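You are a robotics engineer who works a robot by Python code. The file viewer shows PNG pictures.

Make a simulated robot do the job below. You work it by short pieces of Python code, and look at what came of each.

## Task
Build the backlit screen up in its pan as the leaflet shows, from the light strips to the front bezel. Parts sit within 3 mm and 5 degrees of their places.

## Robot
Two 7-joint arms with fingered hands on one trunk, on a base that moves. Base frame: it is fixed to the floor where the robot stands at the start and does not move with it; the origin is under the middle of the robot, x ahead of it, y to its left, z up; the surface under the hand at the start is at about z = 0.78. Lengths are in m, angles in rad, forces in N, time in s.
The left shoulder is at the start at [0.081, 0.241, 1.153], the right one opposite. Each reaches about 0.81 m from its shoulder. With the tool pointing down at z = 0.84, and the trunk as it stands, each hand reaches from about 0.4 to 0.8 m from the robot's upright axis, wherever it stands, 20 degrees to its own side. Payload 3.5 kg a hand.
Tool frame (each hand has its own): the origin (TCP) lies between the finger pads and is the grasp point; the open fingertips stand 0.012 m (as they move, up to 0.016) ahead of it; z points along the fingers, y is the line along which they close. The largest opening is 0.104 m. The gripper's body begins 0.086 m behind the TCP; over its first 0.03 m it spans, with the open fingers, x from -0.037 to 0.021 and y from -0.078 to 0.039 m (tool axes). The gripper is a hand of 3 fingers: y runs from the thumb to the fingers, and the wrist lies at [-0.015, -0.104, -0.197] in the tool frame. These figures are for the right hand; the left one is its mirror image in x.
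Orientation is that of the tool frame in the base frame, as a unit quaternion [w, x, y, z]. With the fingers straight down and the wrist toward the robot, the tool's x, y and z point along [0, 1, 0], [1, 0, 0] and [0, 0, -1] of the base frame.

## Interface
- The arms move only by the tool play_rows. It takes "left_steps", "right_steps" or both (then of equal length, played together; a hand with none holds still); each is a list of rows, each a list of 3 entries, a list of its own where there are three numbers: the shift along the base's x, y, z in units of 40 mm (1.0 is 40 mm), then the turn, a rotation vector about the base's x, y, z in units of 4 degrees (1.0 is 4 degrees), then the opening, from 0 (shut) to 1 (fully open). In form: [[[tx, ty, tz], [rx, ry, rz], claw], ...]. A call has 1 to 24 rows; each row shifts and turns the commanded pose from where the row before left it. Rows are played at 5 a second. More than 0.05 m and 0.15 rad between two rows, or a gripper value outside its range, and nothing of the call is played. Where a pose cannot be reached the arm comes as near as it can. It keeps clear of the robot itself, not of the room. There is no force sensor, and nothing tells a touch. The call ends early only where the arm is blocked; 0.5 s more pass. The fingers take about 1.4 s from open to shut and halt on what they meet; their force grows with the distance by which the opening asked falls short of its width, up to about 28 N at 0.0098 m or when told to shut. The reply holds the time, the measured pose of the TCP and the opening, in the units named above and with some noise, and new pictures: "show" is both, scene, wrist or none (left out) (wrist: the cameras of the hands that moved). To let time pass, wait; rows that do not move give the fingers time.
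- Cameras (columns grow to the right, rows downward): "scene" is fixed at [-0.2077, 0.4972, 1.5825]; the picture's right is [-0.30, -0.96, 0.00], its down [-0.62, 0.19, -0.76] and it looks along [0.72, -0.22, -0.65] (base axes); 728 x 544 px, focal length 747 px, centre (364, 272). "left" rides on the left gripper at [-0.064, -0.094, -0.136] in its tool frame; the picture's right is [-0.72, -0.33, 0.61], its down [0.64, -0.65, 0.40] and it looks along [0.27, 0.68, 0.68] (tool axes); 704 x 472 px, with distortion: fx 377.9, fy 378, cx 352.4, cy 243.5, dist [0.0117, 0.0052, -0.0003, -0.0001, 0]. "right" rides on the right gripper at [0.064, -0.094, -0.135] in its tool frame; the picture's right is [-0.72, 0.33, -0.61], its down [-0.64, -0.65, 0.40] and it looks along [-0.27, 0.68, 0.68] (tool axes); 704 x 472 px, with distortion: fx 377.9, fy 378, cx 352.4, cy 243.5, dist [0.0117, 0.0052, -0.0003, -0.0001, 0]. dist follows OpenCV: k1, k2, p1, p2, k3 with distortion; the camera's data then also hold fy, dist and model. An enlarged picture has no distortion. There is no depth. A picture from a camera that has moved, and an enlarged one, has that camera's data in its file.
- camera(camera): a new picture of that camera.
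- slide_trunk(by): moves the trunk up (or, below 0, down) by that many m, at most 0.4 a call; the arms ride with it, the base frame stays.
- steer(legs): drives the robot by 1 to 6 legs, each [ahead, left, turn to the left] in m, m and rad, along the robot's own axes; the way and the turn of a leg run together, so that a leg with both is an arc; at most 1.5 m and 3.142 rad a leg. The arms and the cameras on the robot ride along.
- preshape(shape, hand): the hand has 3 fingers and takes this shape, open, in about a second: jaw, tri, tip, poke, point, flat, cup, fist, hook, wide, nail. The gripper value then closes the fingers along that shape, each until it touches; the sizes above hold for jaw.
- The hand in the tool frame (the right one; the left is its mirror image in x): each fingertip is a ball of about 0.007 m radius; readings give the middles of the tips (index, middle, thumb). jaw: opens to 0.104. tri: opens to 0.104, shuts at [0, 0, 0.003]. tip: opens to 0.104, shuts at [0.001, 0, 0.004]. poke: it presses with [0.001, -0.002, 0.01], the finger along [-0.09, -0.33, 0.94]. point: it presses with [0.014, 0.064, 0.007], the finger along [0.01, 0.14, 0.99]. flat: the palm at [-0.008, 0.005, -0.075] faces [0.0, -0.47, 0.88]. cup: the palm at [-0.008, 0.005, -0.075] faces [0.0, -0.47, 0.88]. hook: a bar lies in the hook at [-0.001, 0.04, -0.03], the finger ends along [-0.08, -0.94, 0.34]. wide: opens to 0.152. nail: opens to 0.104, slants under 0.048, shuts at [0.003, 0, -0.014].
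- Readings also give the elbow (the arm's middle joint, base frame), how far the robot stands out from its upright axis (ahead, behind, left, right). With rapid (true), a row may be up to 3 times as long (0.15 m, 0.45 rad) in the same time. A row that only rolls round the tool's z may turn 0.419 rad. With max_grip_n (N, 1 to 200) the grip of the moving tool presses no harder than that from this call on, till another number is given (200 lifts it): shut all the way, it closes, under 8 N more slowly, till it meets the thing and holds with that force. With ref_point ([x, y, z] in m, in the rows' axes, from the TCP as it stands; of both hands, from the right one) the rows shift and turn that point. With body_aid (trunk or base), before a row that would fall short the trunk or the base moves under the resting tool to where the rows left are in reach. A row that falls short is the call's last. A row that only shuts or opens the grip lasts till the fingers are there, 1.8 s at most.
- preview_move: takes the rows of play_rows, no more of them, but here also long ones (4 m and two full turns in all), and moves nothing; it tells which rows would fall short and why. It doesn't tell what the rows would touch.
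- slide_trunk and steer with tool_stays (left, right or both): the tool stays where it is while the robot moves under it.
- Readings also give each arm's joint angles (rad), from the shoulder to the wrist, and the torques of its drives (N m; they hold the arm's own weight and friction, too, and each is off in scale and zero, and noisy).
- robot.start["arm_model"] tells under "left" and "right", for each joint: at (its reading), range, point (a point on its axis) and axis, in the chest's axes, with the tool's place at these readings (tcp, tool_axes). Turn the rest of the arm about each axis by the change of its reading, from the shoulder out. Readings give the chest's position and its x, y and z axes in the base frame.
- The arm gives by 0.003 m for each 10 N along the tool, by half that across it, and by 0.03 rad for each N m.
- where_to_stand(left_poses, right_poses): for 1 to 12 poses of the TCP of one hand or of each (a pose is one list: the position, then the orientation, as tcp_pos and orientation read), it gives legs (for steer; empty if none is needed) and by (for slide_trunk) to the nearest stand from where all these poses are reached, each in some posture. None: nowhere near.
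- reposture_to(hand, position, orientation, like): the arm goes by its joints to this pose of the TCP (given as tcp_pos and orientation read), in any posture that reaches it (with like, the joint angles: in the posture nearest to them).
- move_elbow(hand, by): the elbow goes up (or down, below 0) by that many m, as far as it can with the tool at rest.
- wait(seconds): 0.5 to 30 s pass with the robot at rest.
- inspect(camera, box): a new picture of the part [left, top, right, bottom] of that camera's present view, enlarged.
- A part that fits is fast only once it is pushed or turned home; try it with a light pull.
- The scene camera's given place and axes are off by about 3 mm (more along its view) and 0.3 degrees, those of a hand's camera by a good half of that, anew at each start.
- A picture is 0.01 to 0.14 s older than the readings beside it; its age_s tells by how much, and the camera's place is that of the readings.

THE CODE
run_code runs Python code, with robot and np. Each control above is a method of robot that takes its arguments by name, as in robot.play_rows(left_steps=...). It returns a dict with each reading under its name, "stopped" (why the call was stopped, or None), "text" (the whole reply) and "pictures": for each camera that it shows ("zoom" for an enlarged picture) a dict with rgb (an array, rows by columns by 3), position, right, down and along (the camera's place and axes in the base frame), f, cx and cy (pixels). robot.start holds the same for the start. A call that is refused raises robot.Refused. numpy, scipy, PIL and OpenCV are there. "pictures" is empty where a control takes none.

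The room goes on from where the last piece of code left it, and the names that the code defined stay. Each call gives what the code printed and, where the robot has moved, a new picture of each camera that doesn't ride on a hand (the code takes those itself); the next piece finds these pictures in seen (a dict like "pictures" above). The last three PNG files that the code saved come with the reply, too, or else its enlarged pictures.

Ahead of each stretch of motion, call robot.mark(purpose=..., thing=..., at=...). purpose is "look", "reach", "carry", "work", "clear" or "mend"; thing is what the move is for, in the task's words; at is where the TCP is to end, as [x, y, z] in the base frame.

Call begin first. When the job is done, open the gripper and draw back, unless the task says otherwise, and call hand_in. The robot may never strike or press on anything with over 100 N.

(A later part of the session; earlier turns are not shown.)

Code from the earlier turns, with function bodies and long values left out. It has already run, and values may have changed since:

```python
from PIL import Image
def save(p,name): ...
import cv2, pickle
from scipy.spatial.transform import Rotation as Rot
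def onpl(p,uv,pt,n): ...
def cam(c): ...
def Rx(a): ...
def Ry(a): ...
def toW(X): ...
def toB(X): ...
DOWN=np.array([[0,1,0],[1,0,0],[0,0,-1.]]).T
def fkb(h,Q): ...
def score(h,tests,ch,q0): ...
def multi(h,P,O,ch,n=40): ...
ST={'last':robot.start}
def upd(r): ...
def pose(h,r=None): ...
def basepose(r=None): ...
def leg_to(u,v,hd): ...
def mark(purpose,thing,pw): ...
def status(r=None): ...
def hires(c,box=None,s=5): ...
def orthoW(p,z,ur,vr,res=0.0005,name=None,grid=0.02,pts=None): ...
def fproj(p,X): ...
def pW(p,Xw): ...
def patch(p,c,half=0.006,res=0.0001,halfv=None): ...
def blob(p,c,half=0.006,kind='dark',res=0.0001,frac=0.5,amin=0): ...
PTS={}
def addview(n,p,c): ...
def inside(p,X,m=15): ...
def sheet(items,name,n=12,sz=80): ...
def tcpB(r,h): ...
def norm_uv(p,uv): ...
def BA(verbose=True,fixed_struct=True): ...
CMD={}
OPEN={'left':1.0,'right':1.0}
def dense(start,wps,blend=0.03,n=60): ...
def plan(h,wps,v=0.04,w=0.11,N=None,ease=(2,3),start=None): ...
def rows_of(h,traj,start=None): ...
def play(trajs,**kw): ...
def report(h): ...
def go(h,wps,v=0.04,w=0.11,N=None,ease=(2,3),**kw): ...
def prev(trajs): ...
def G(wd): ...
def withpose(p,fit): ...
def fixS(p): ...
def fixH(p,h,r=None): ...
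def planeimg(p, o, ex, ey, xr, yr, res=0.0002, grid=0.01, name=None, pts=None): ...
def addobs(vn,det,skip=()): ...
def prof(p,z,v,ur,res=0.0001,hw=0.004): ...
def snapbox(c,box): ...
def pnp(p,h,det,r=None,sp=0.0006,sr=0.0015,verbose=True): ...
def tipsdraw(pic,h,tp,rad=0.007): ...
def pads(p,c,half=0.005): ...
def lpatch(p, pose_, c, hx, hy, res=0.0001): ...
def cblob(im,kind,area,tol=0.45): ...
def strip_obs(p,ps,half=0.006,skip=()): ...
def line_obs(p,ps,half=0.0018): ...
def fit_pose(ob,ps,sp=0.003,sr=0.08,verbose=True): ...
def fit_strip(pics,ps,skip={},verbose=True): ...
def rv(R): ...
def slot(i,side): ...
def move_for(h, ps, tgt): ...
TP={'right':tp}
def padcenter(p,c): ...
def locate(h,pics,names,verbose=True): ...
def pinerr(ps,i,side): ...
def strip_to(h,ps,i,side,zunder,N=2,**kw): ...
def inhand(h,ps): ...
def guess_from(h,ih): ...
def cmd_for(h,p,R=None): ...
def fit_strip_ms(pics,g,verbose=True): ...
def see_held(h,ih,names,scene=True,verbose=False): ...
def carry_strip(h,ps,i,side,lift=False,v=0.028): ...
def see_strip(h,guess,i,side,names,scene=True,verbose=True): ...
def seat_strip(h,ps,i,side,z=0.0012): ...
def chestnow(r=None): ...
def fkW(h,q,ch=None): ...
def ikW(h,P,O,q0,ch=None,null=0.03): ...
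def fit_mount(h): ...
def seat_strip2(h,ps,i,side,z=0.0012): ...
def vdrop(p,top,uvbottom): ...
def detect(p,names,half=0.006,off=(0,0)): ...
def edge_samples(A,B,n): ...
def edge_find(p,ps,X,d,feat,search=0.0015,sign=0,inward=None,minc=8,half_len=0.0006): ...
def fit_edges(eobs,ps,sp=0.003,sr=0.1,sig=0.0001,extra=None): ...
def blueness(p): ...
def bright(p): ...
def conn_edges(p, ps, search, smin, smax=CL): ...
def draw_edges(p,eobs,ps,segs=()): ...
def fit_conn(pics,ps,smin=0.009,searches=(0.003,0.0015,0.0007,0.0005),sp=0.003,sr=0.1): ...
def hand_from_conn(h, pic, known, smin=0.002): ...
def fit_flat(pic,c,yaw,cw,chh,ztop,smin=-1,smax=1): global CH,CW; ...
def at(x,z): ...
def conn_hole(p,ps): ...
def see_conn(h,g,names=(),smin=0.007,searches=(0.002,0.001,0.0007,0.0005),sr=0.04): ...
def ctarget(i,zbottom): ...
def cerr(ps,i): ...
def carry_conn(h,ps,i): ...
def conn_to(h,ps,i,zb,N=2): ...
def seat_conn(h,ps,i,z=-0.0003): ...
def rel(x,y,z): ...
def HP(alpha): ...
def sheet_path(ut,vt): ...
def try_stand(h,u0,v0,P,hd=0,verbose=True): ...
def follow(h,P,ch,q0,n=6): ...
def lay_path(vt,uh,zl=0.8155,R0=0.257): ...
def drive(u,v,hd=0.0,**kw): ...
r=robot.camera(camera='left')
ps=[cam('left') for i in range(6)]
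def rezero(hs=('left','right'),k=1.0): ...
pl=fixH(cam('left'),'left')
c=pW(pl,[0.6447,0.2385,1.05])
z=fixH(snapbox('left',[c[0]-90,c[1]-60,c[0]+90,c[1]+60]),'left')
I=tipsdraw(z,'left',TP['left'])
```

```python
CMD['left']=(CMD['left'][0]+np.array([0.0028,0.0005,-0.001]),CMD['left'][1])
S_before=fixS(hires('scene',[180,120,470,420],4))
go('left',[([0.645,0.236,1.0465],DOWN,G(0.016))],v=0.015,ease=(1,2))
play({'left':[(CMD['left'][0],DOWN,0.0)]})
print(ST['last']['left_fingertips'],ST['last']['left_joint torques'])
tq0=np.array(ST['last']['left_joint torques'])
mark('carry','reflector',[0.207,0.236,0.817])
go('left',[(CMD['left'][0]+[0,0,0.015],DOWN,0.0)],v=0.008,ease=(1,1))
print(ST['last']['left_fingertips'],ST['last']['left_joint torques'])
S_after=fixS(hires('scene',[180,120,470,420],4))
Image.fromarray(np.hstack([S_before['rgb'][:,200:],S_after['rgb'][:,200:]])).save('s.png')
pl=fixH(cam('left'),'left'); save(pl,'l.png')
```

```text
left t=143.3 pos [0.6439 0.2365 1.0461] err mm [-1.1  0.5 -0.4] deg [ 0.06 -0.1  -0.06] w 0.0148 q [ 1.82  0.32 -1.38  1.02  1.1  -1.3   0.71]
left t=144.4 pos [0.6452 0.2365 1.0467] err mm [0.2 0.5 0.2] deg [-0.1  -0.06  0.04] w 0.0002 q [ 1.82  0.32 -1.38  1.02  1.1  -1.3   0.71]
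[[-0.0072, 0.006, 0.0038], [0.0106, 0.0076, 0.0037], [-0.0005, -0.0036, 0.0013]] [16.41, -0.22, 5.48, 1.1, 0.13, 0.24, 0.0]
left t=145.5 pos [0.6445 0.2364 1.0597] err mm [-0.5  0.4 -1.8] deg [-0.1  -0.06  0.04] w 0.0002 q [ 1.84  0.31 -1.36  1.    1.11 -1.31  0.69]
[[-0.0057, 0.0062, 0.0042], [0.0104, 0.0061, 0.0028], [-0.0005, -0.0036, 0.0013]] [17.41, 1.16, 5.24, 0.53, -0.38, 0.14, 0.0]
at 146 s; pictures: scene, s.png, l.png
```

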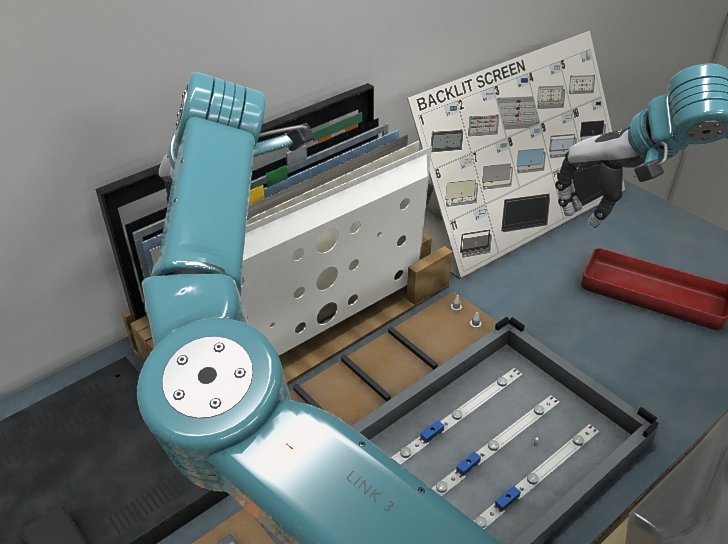

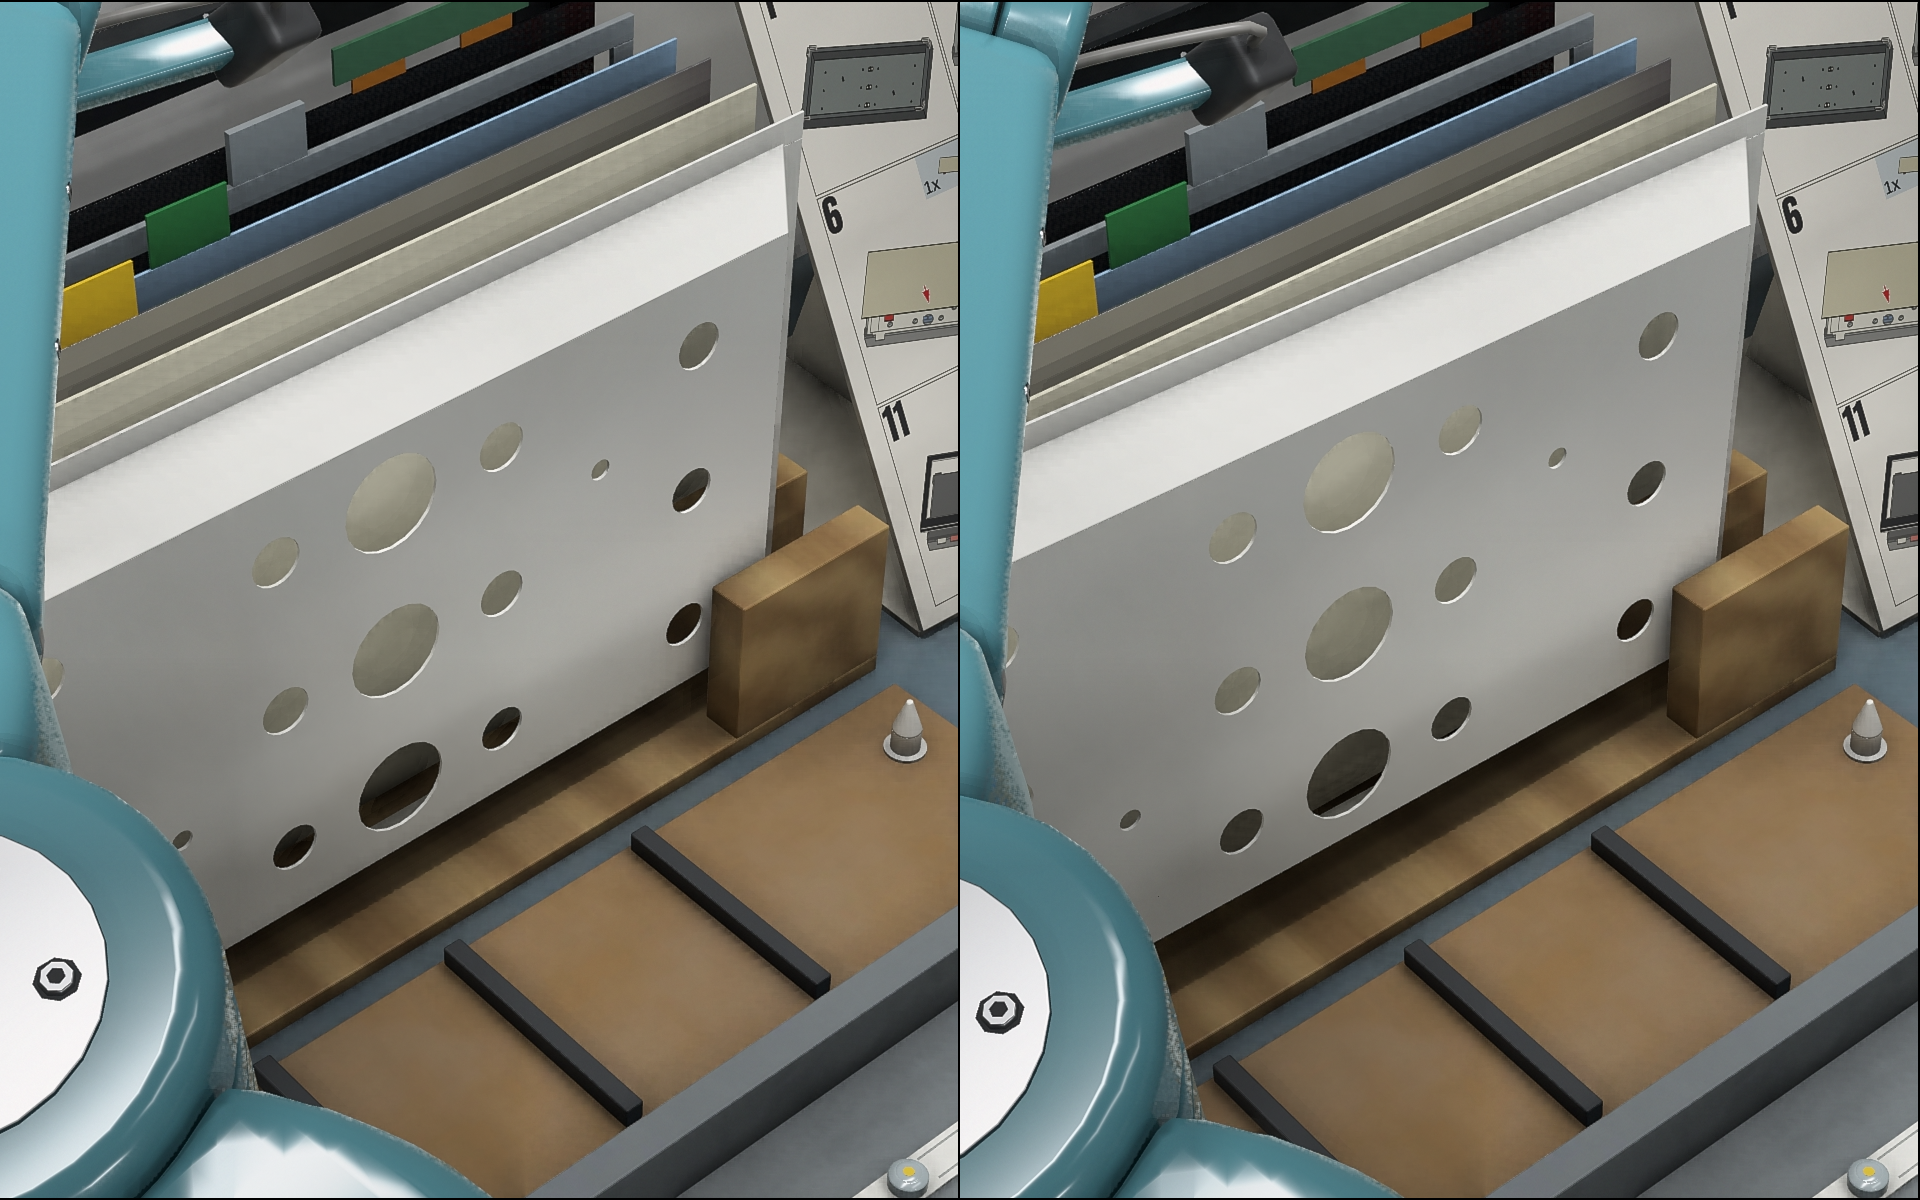

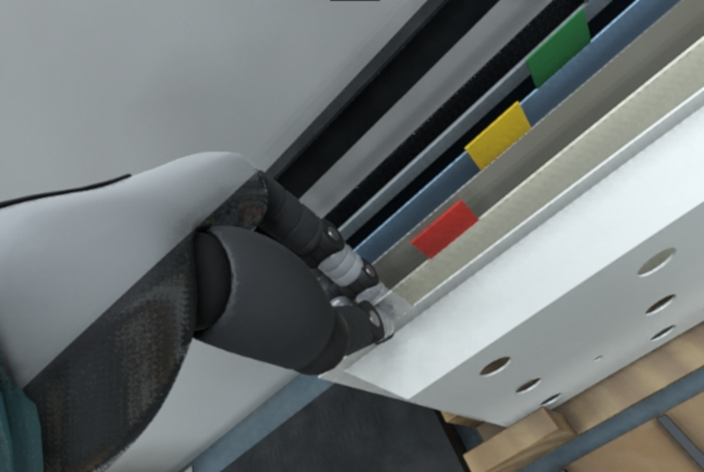

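```python
hb={'a':(698,345),'b':(691,490),'c':(683,623),'d':(501,446),'e':(501,593),'f':(501,728),'g':(276,562),'h':(285,710),'i':(294,846),'k1':(600,469),'k0':(183,840)}
ha={'a':(1658,336),'b':(1646,483),'c':(1635,620),'d':(1460,430),'e':(1455,580),'f':(1450,718),'g':(1232,537),'h':(1237,690),'i':(1241,831),'k1':(1557,457),'k0':(1130,819)}
for k in hb:
    A=toW(onpl(S_before,(hb[k][0]+200,hb[k][1]),toB([0.62,0,0]),toB([1,0,0]))); B=toW(onpl(S_after,(ha[k][0]-960+200,ha[k][1]),toB([0.62,0,0]),toB([1,0,0])))
    print(k,A,np.round((B-A)*1e3,1))
print({k:np.round(v,4) for k,v in PTS.items()})
```

```text
a [ 0.62   -0.0588  0.973 ] [0.  0.2 3.9]
b [ 0.62   -0.0583  0.9085] [-0.   2.7  4.6]
c [ 0.62   -0.0569  0.8452] [0.  4.2 3.9]
d [0.62   0.0311 0.973 ] [0.  0.4 6.9]
e [0.62   0.0319 0.9087] [0.  2.6 7.4]
f [0.62   0.0327 0.8448] [0.  5.1 8. ]
g [0.62   0.1251 0.9728] [ 0.   0.8 10.8]
h [0.62   0.1259 0.909 ] [ 0.   2.6 10.5]
i [0.62   0.1265 0.8452] [-0.   4.9 10.5]
k1 [ 0.62   -0.0136  0.9407] [0.  1.5 6. ]
k0 [0.62   0.1706 0.8766] [ 0.   4.1 12.4]
{'h00': array([0.5043, 0.2786, 0.7943]), 'h01': array([0.5041, 0.1486, 0.7943]), 'h02': array([0.504 , 0.1036, 0.7943]), 'h03': array([ 0.5038, -0.0264,  0.7943]), 'led00': array([0.5043, 0.2586, 0.8011]), 'led01': array([0.5042, 0.1686, 0.8011]), 'led02': array([0.504 , 0.0837, 0.8011]), 'led03': array([ 0.5039, -0.0064,  0.8011]), 'h10': array([0.5382, 0.2785, 0.7943]), 'h11': array([0.538 , 0.1486, 0.7943]), 'h12': array([0.538 , 0.1036, 0.7943]), 'h13': array([ 0.5378, -0.0265,  0.7943]), 'led10': array([0.5383, 0.2586, 0.8011]), 'led11': array([0.5382, 0.1686, 0.8011]), 'led12': array([0.538 , 0.0836, 0.8011]), 'led13': array([ 0.5379, -0.0065,  0.8011]), 'h20': array([0.5722, 0.2785, 0.7943]), 'h21': array([0.572 ,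 0.1485, 0.7943]), 'h22': array([0.572 , 0.1035, 0.7943]), 'h23': array([ 0.5718, -0.0265,  0.7943]), 'led20': array([0.5723, 0.2585, 0.8011]), 'led21': array([0.5722, 0.1685, 0.8011]), 'led22': array([0.572 , 0.0835, 0.8011]), 'led23': array([ 0.5719, -0.0065,  0.8011]), 'p00': array([0.2783, 0.236 , 0.7881]), 'p01': array([0.2781, 0.1061, 0.7881]), 'p02': array([0.278 , 0.052 , 0.7881]), 'p03': array([ 0.2778, -0.0779,  0.7881]), 'c0': array([0.2755, 0.0817, 0.794 ]), 'p10': array([0.3433, 0.2359, 0.7881]), 'p11': array([0.3431, 0.1059, 0.7881]), 'p12': array([0.3429, 0.0519, 0.7881]), 'p13': array([ 0.3427, -0.078 ,  0.7881]), 'c1': array([0.3402, 0.0817, 0.794 ]), 'p20': array([0.4082, 0.2358, 0.7881]), 'p21': array([0.408 , 0.1058, 0.7881]), 'p22': array([0.4079, 0.0518, 0.7881]), 'p23': array([ 0.4077, -0.0781,  0.7881]), 'c2': array([0.405 , 0.0817, 0.794 ]), 'k0': array([0.3757, 0.1708, 0.7968]), 'k1': array([ 0.3104, -0.013 ,  0.7968]), 'q0': array([0.278 , 0.079 , 0.7854]), 'q1': array([0.343 , 0.0789, 0.7854]), 'q2': array([0.408 , 0.0788, 0.7854]), 'lR0': array([0.2779, 0.0325, 0.7922]), 'lR1': array([0.3433, 0.0323, 0.7922]), 'lR2': array([0.4085, 0.0323, 0.7922]), 'lL0': array([0.2785, 0.1257, 0.7922]), 'lR0o': array([ 0.2774, -0.0575,  0.7922]), 'lL1': array([0.3425, 0.1266, 0.7922]), 'lL1o': array([0.3427, 0.2166, 0.7922]), 'lR1o': array([ 0.3425, -0.0578,  0.7922]), 'lL2': array([0.4084, 0.1259, 0.7922]), 'lL2o': array([0.4082, 0.2158, 0.7922]), 'lR2o': array([ 0.4083, -0.0577,  0.7922]), 'bN': array([ 0.5131, -0.0451,  0.7948]), 'bM': array([ 0.5376, -0.0734,  0.7948]), 'bF': array([ 0.5628, -0.0796,  0.7948])}
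at 146 s; pictures: none, as the robot has not moved
```

```python
go('left',[(CMD['left'][0]+[0,0,0.012],DOWN,0.0)],v=0.008,ease=(1,1))
print(ST['last']['left_fingertips'],ST['last']['left_joint torques'])
S3=fixS(hires('scene',[180,120,470,420],4))
Image.fromarray(np.hstack([S_after['rgb'][:,200:],S3['rgb'][:,200:]])).save('s.png')
```

```text
left t=146.5 pos [0.6447 0.2356 1.0735] err mm [-0.3 -0.4  0. ] deg [ 0.06 -0.1   0.1 ] w 0.0002 q [ 1.86  0.3  -1.35  0.97  1.12 -1.33  0.68]
[[-0.0057, 0.0062, 0.0042], [0.0104, 0.0061, 0.0028], [-0.0005, -0.0036, 0.0013]] [16.79, -0.16, 5.25, 0.16, -0.25, 0.31, 0.01]
at 147 s; pictures: scene, s.png
```

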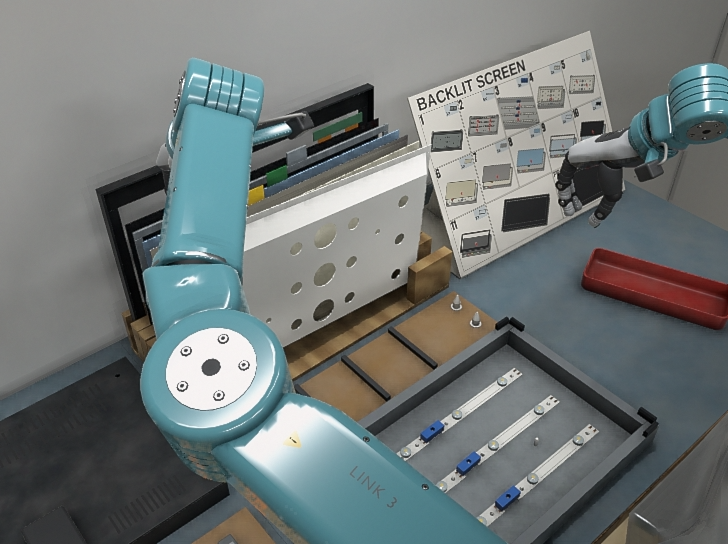

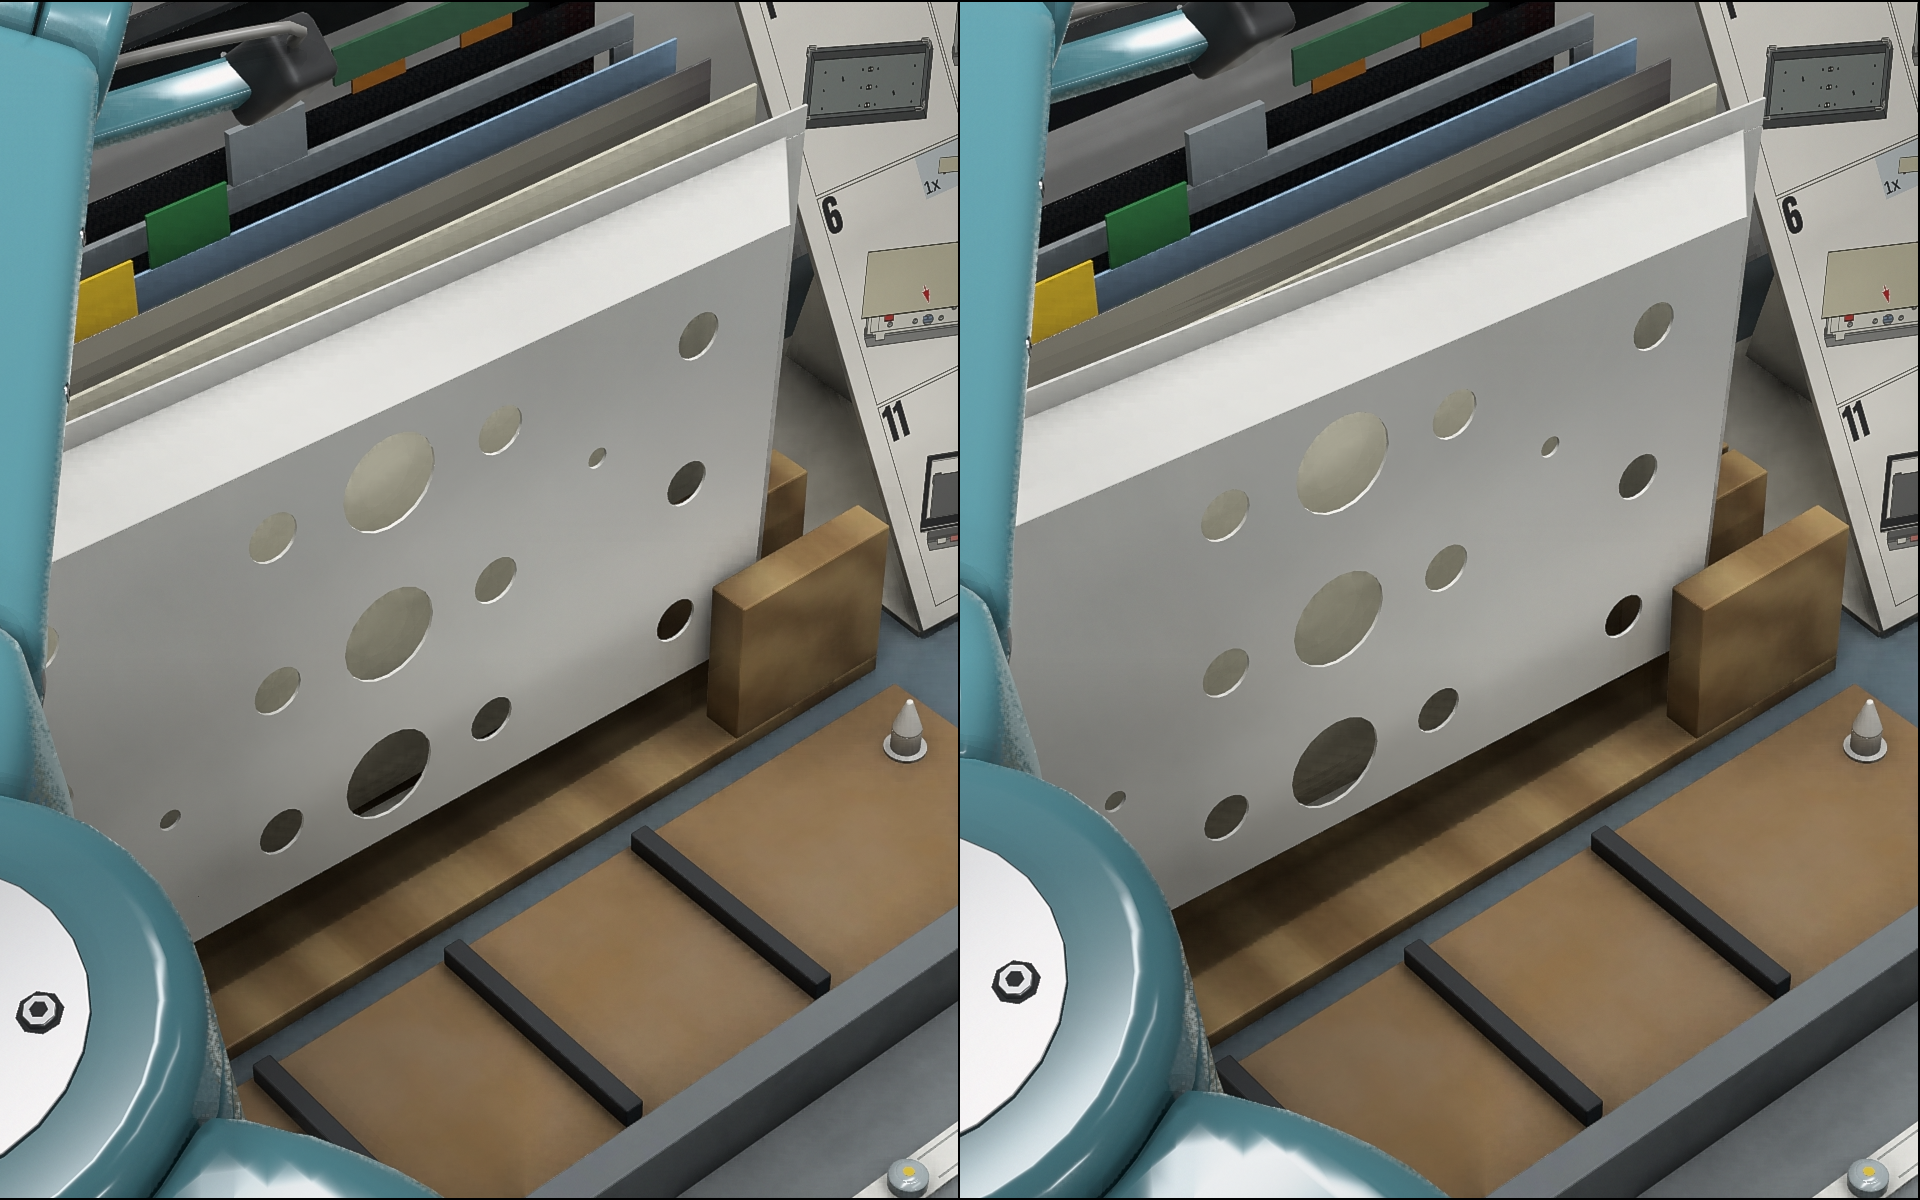

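```python
pr=fixH(cam('right'),'right'); save(pr,'r.png')
c=pW(pr,[0.645,-0.09,1.03]); print(c)
zr=fixH(hires('right',[max(0,int(c[0])-130),max(0,int(c[1])-90),max(0,int(c[0])-130)+260,max(0,int(c[1])-90)+200],4),'right'); save(zr,'zr.png')
```

```text
[344.5989 -60.1626]
at 147 s; pictures: r.png, zr.png
```

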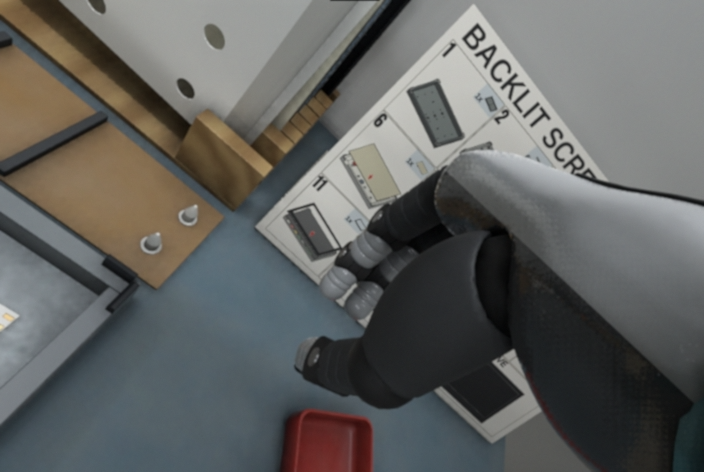

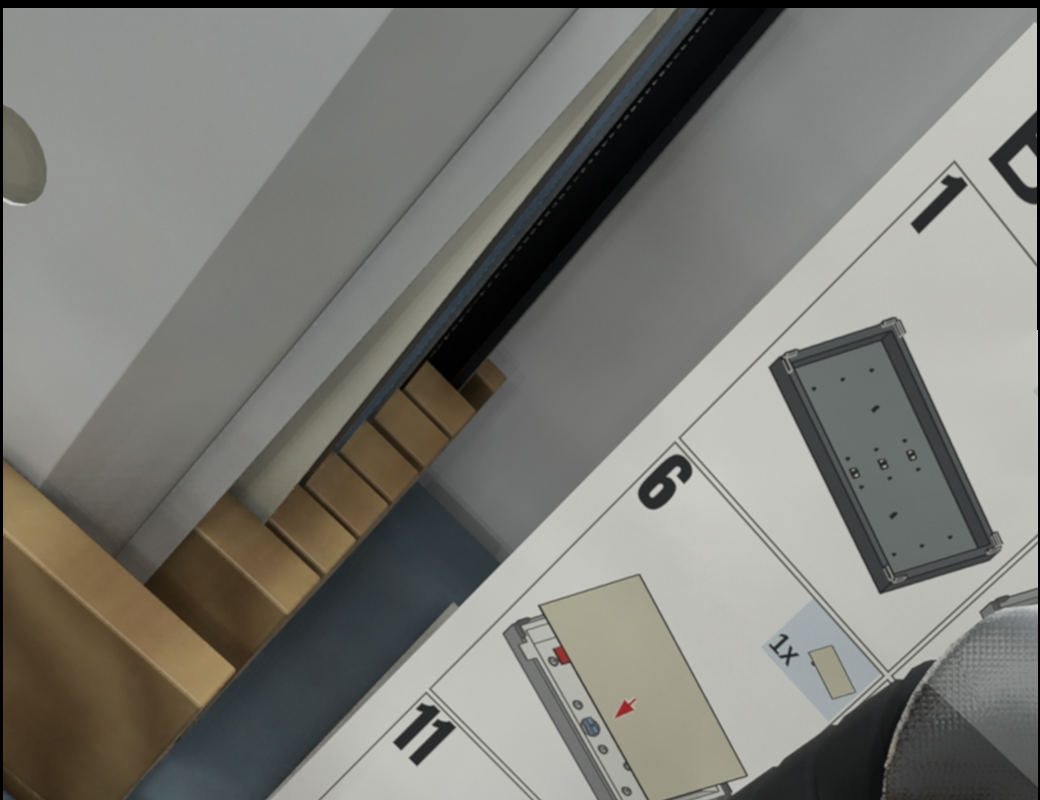

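```python
SL,SW=0.121,0.2078   # half sizes of a sheet
RH=[((x,y),0.0095) for x in (-0.0645,0,0.0645) for y in (-0.137,-0.047,0.047,0.137)]+[((x,0),0.019) for x in (-0.0645,0,0.0645)]+[((0.0322,0.092),0.00425),((-0.0322,-0.092),0.00425)]
def circ(c,r,z,n=12): return [(np.array([c[0]+r*np.cos(a),c[1]+r*np.sin(a),z]),np.array([-np.sin(a),np.cos(a),0])) for a in np.linspace(0,2*np.pi,n,endpoint=False)]
def refl_samples(z=-0.0252): return [s for c,r in RH for s in circ(c,r,z)]
def rect(a,b,z): 
    C=[(-a,-b,z),(a,-b,z),(a,b,z),(-a,b,z)]; return [(C[i],C[(i+1)%4]) for i in range(4)]
def fit_model(pics,ps,samples,searches=(0.004,0.002,0.0012),minc=10,sp=0.01,sr=0.1,mask=None,sig=0.0003):
    F=[bright(p) for p in pics]
    for s in searches:
        eo=[]
        for i,(p,f) in enumerate(zip(pics,F)):
            for X,d in (samples[i] if isinstance(samples,dict) else samples):
                o=edge_find(p,ps,X,d,f,search=s,minc=minc,half_len=0.0008)
                if o is not None and (mask is None or mask(i,o[2])): eo.append(o)
        ps,res=fit_edges(eo,ps,sp=sp,sr=sr,sig=sig)
    return ps,eo,res
def showps(ps,ref=None):
    R=ps[1]; e=Rot.from_matrix(R).as_euler('YXZ',degrees=True)
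    print('centre',np.round(ps[0],4),'tilt Y, X, Z',np.round(e,2))
    for n,X in (('farL',(SL,SW,0)),('farR',(SL,-SW,0)),('nearL',(-SL,SW,0)),('nearR',(-SL,-SW,0))): print('  ',n,np.round(ps[0]+R@np.array(X),4))
R0=Rx(np.radians(4.2))@Ry(np.radians(90)); ps=(np.array([0.646,0.236,1.070])-R0@np.array([-0.135,0.158,0]),R0)
ZR=fixH(hires('right',[60,0,340,150],4),'right'); ZL=fixH(hires('left',[380,100,704,440],3),'left')
ps,eo,res=fit_model([S3,ZR,ZL],ps,refl_samples()); showps(ps); print(len(eo),np.median(np.abs(res))*1e3)
segs=rect(SL,SW,0)+rect(0.0935,0.178,-0.026)
Image.fromarray(draw_edges(S3,eo,ps,segs)).save('a.png'); Image.fromarray(draw_edges(ZR,eo,ps,segs)).save('b.png'); Image.fromarray(draw_edges(ZL,eo,ps,segs)).save('c.png')
```

```text
centre [0.6461 0.0848 0.9267] tilt Y, X, Z [89.2  -0.04  3.56]
   farL [0.6475 0.2997 0.8188]
   farR [ 0.6481 -0.1151  0.793 ]
   nearL [0.6441 0.2847 1.0603]
   nearR [ 0.6447 -0.1301  1.0345]
259 0.4493284315423684
at 147 s; pictures: a.png, b.png, c.png
```

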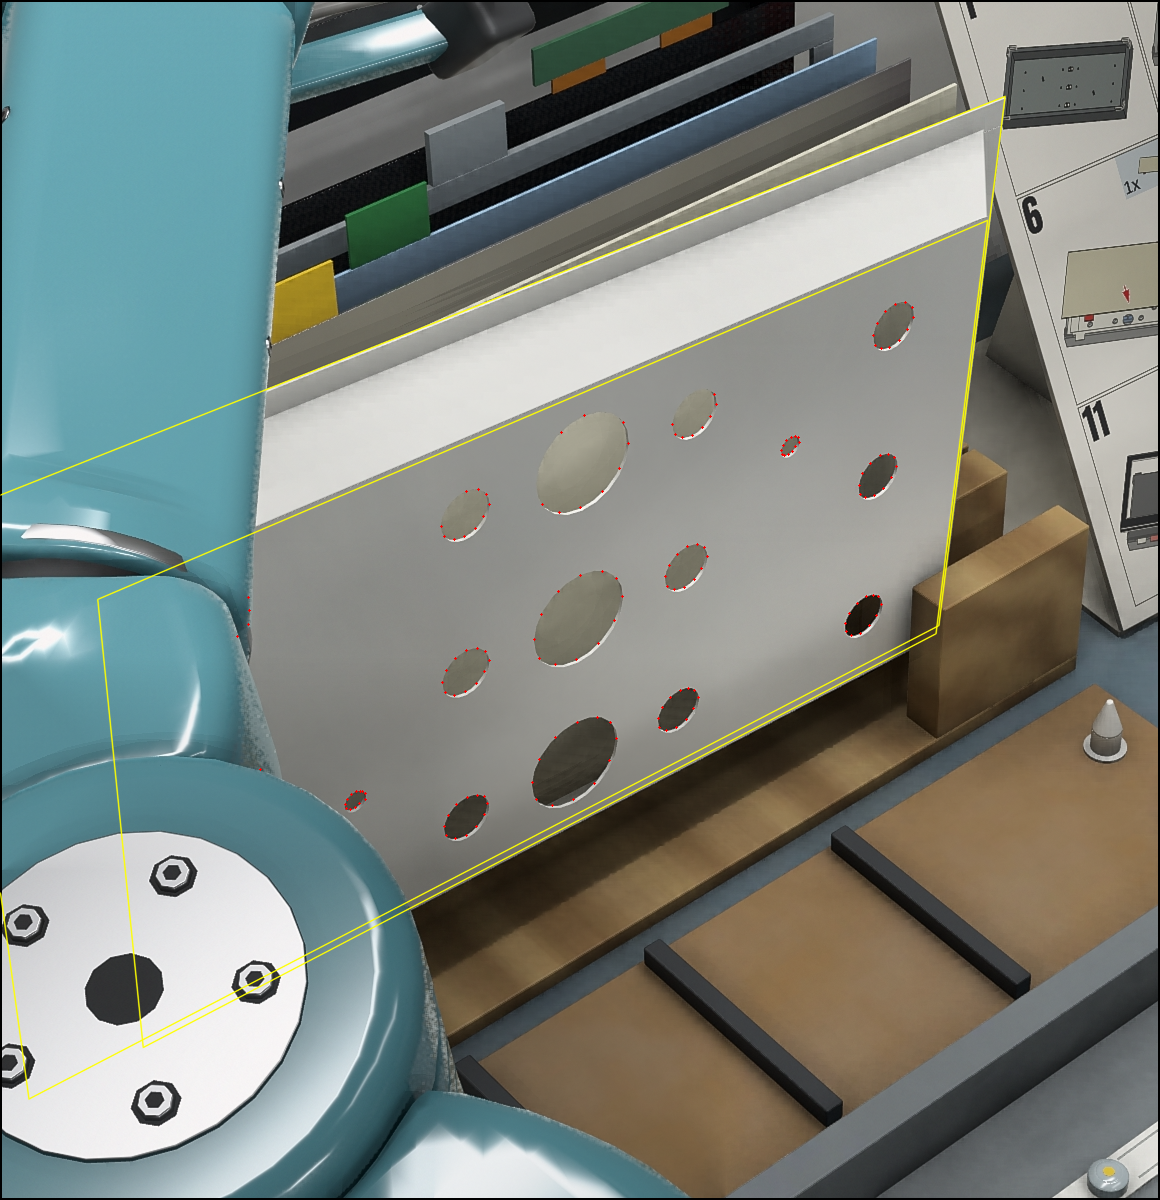

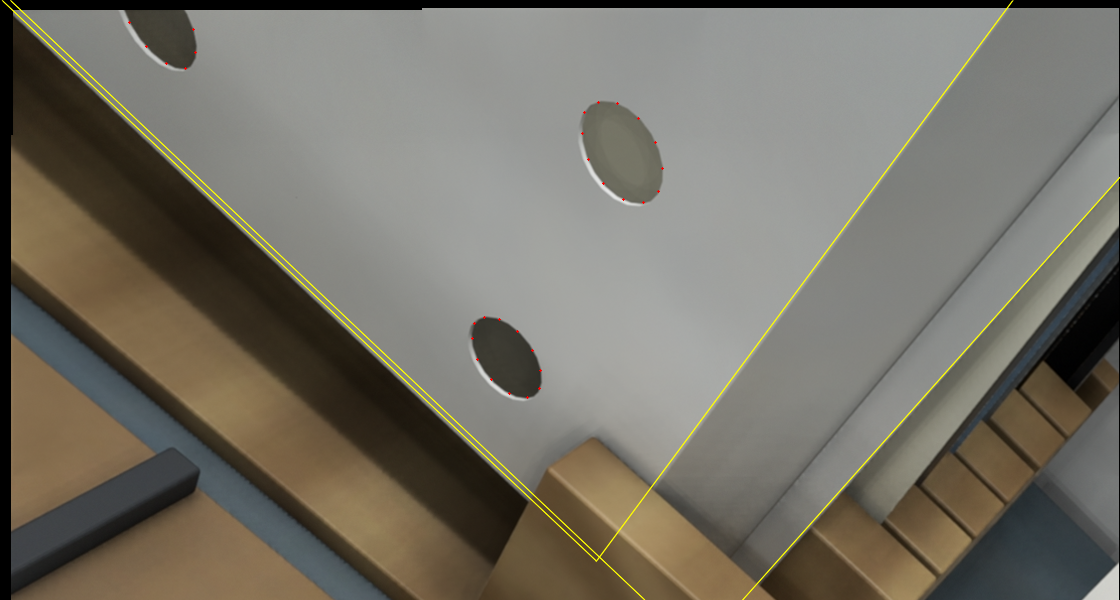

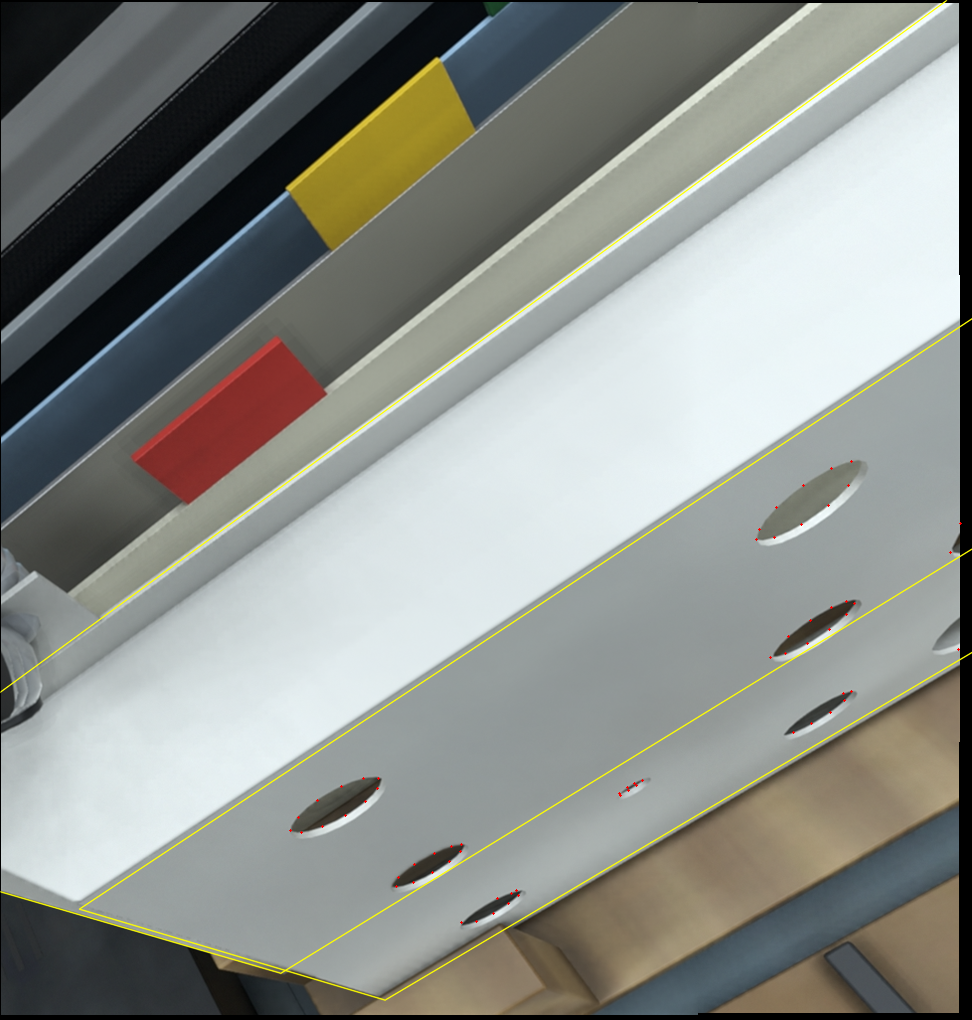

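```python
psNow=ps
def fit_scene(S,ps,ucon=0.6445):
    f=bright(S)
    for s in (0.004,0.002,0.0012):
        eo=[o for o in (edge_find(S,ps,X,d,f,search=s,minc=10,half_len=0.0008) for X,d in refl_samples()) if o is not None and o[2][0]>280]
        ps,res=fit_edges(eo,ps,sp=0.01,sig=0.0003,extra=lambda P:np.array([((P[0]+P[1]@np.array([-SL,0.158,0]))[0]-ucon)/0.00002]))
    return ps
for S,tw,zz in ((S_before,0,1.043),(S_after,2,1.057),(S3,3.6,1.071)):
    R0=Rx(np.radians(tw))@Ry(np.radians(89.3)); p0=(np.array([0.6445,0.236,zz])-R0@np.array([-0.135,0.158,0]),R0)
    showps(fit_scene(S,p0))
```

```text
centre [0.6461 0.0783 0.9087] tilt Y, X, Z [89.27 -0.03  0.14]
   farL [0.6475 0.2864 0.7882]
   farR [ 0.6477 -0.1292  0.7872]
   nearL [0.6445 0.2858 1.0302]
   nearR [ 0.6447 -0.1298  1.0292]
centre [0.646  0.0809 0.9178] tilt Y, X, Z [89.23  0.06  1.98]
   farL [0.6478 0.2927 0.8041]
   farR [ 0.6475 -0.1226  0.7897]
   nearL [0.6445 0.2843 1.0459]
   nearR [ 0.6443 -0.131   1.0316]
centre [0.646  0.0849 0.9268] tilt Y, X, Z [89.25  0.06  3.54]
   farL [0.6477 0.2998 0.8189]
   farR [ 0.6476 -0.115   0.7932]
   nearL [0.6445 0.2849 1.0604]
   nearR [ 0.6444 -0.1299  1.0347]
at 147 s; pictures: none, as the robot has not moved
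```

```python
ps=psNow
gR=np.array([-SL+0.006-0.0038,-0.148,0.0])   # TCP in sheet frame
pR=ps[0]+ps[1]@gR; RR=Rx(np.radians(3.56))@DOWN; print(pR)
mark('reach','reflector',pR)
tr=plan('right',[([0.52,-0.14,1.085],DOWN,G(0.016),0.04),(pR+[-0.002,-0.003,0.05],RR,G(0.015),0.02),(pR+[-0.002,-0.001,0.02],RR,G(0.015))],v=0.035)
o=prev({'right':tr})
if 'every row' in o['text']:
    play({'right':tr},max_grip_n=200)
    ZR=fixH(hires('right',[150,150,450,440],3),'right'); TP['right']=pose('right')
    S4=fixS(hires('scene',[180,120,470,420],4))
    ps4=fit_scene(S4,ps); showps(ps4)
    I=draw_edges(ZR,[],ps4,rect(SL,SW,0)+rect(0.0935,0.178,-0.026)+rect(0.109,0.1958,-0.001)); z=dict(ZR,rgb=I)
    Image.fromarray(tipsdraw(z,'right',TP['right'])).save('b.png')
```

```text
[ 0.6447 -0.0703  1.036 ]
every row is in reach
right fingertips at the last pose, as now bent (base frame): [[0.633, 0.2, 1.051], [0.639, 0.185, 1.05], [0.602, 0.181, 1.052]]
right t=149.8 pos [ 0.644  -0.0717  1.0542] err mm [ 1.3 -0.4 -1.8] deg [ 0.06 -0.07 -0.12] w 0.0164 q [ 1.88  0.41 -1.49  1.05 -1.88  1.21 -2.44]
centre [0.6461 0.0849 0.9263] tilt Y, X, Z [89.23  0.06  3.52]
   farL [0.6478 0.2997 0.8183]
   farR [ 0.6476 -0.1151  0.7928]
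   nearL [0.6445 0.2848 1.0599]
   nearR [ 0.6444 -0.13    1.0343]
at 150 s; pictures: scene, b.png
```

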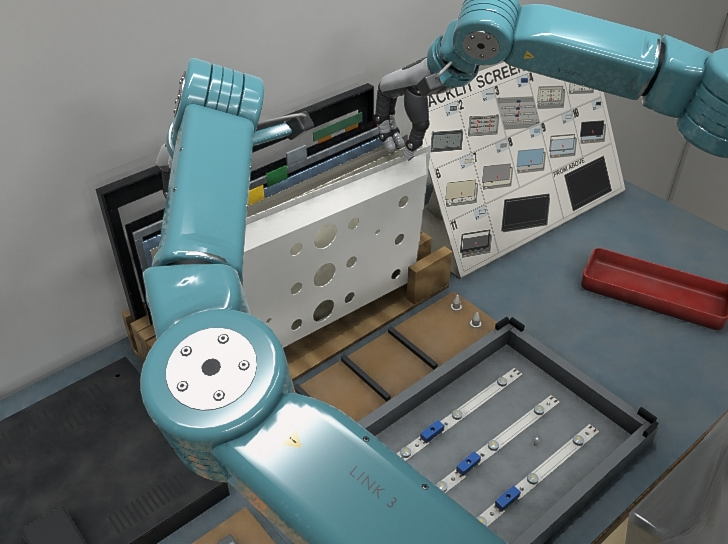

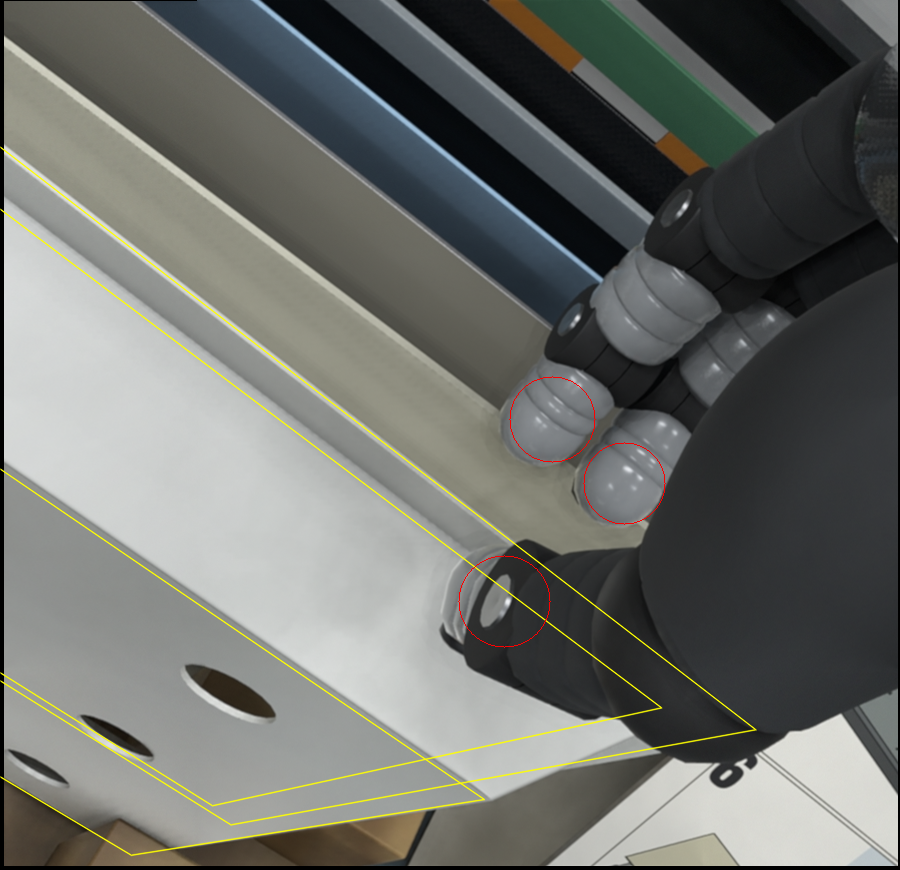

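```python
go('right',[([0.6435,-0.0703,1.0365],RR,G(0.011))],v=0.012,ease=(1,2))
play({'right':[(CMD['right'][0],RR,0.0)]})
print(ST['last']['right_fingertips'])
S5=fixS(hires('scene',[180,120,470,420],4)); ps5=fit_scene(S5,ps4); showps(ps5)
ZR=fixH(hires('right',[230,200,400,400],5),'right'); save(ZR,'b.png')
```

```text
right t=150.9 pos [ 0.643  -0.068   1.0346] err mm [-0.5  2.3 -1.9] deg [ 0.    0.02 -0.12] w 0.0111 q [ 1.85  0.42 -1.5   1.08 -1.9   1.18 -2.41]
right t=152.0 pos [ 0.6432 -0.0702  1.0351] err mm [-0.3  0.1 -1.4] deg [ 0.    0.02 -0.12] w 0.0006 q [ 1.85  0.42 -1.5   1.08 -1.9   1.18 -2.41]
[[0.0076, 0.0063, 0.0043], [-0.0112, 0.0058, 0.003], [0.0017, -0.0048, 0.0023]]
centre [0.6461 0.085  0.9263] tilt Y, X, Z [89.22  0.08  3.49]
   farL [0.6478 0.2998 0.8182]
   farR [ 0.6476 -0.1151  0.7929]
   nearL [0.6445 0.285  1.0597]
   nearR [ 0.6443 -0.1298  1.0344]
at 152 s; pictures: scene, b.png
```

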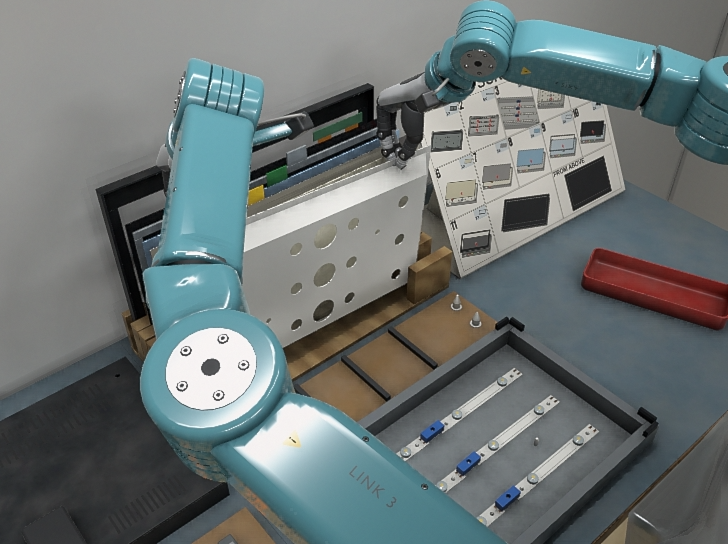

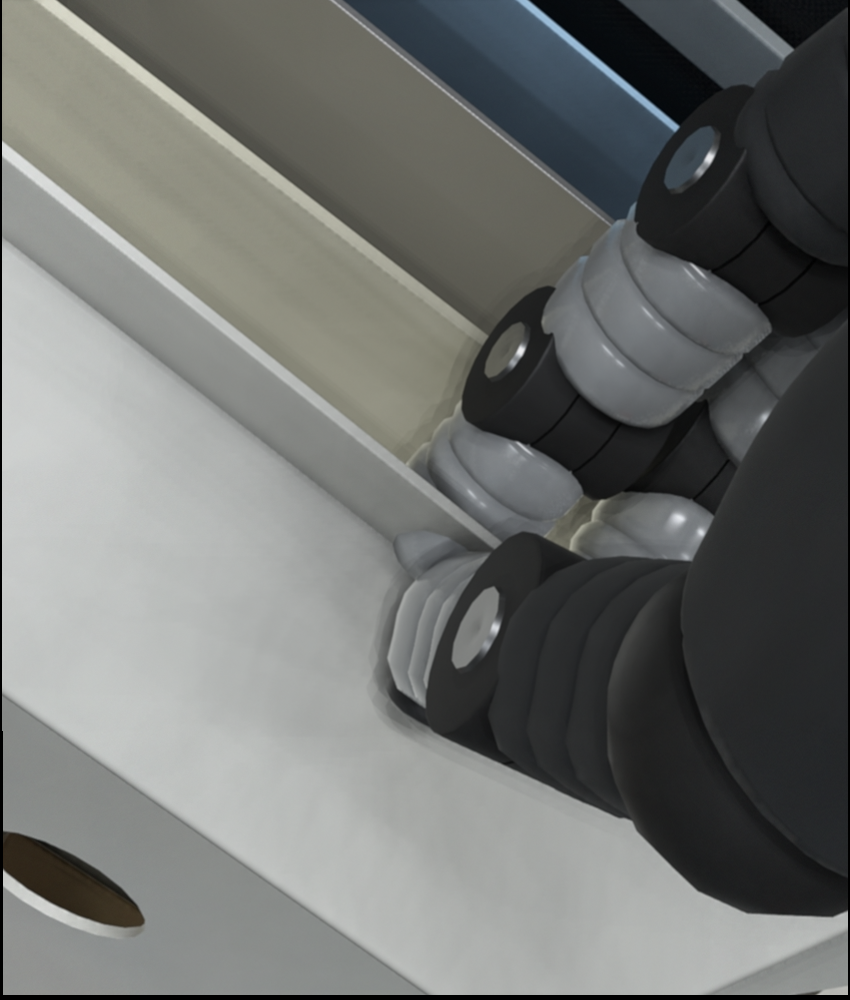

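```python
def sheet_traj(ps,wps,hands=('left','right'),v=0.03,w=0.09,N=None,ease=(2,3),extra={}):
    # wps: (centre,R[,blend]); extra[h]=rotation (world, about the TCP) added gradually to that hand
    T=plan('left',[(q[0],q[1],0.0)+tuple(q[2:]) for q in wps],v=v,w=w,N=N,ease=ease,start=(ps[0],ps[1],0.0))
    out={}
    d=np.cumsum([np.linalg.norm(b[0]-a[0])+0.1*Rot.from_matrix(b[1]@a[1].T).magnitude() for a,b in zip([(ps[0],ps[1])]+T[:-1],T)]); d=d/d[-1]
    for h in hands:
        pl=ps[1].T@(CMD[h][0]-ps[0]); Rl=ps[1].T@CMD[h][1]; e=Rot.from_matrix(extra.get(h,np.eye(3))).as_rotvec()
        out[h]=[(c+R@pl,Rot.from_rotvec(e*f).as_matrix()@R@Rl,OPEN[h]) for (c,R,_),f in zip(T,d)]
    return out,(T[-1][0],T[-1][1])
def tilt(gam): return Ry(np.radians(90-gam))
def by_far(uf,zf,gam,v=0.0789): 
    R=tilt(gam); return np.array([uf,v,zf])-R@np.array([SL,0,0]),R
mark('carry','reflector',[0.207,0.236,0.817])
Rv=Ry(np.radians(89.25))
T,psC=sheet_traj(ps5,[(np.array([0.646,0.0790,0.955]),Rv,0.01),(np.array([0.646,0.0790,0.992]),Rv)],v=0.02,w=0.025,extra={'left':Rx(np.radians(3.49))})
o=prev(T); print(len(T['left']),T['left'][-1][0],T['right'][-1][0],np.round(rv(T['left'][-1][1]@DOWN.T),3) if False else '')
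if 'every row' in o['text']:
    play(T)
    S6=fixS(hires('scene',[180,80,470,380],4)); ps6=fit_scene(S6,psC); showps(ps6)
    save(S6,'a.png')
```

```text
every row is in reach
left fingertips at the last pose, as now bent (base frame): [[0.505, 0.468, 1.126], [0.499, 0.484, 1.126], [0.495, 0.469, 1.128]]
right fingertips at the last pose, as now bent (base frame): [[0.622, 0.198, 1.106], [0.628, 0.183, 1.107], [0.613, 0.189, 1.108]]
7 [0.6449 0.2387 1.1298] [ 0.6436 -0.0693  1.1115] 
left t=153.9 pos [0.644  0.2405 1.131 ] err mm [-1.   1.8  1.2] deg [-0.22  0.1   0.  ] w 0.0002 q [ 1.96  0.24 -1.3   0.83  1.16 -1.4   0.58]
right t=153.9 pos [ 0.6435 -0.066   1.1111] err mm [-0.1  3.3 -0.4] deg [ 0.12  0.09 -0.25] w 0.0 q [ 1.99  0.32 -1.48  0.91 -1.85  1.32 -2.53]
centre [0.6419 0.0784 0.9921] tilt Y, X, Z [91.14  0.07 -0.11]
   farL [0.6398 0.286  0.8707]
   farR [ 0.6392 -0.1296  0.8715]
   nearL [0.6446 0.2865 1.1127]
   nearR [ 0.644  -0.1291  1.1135]
at 154 s; pictures: scene, a.png
```

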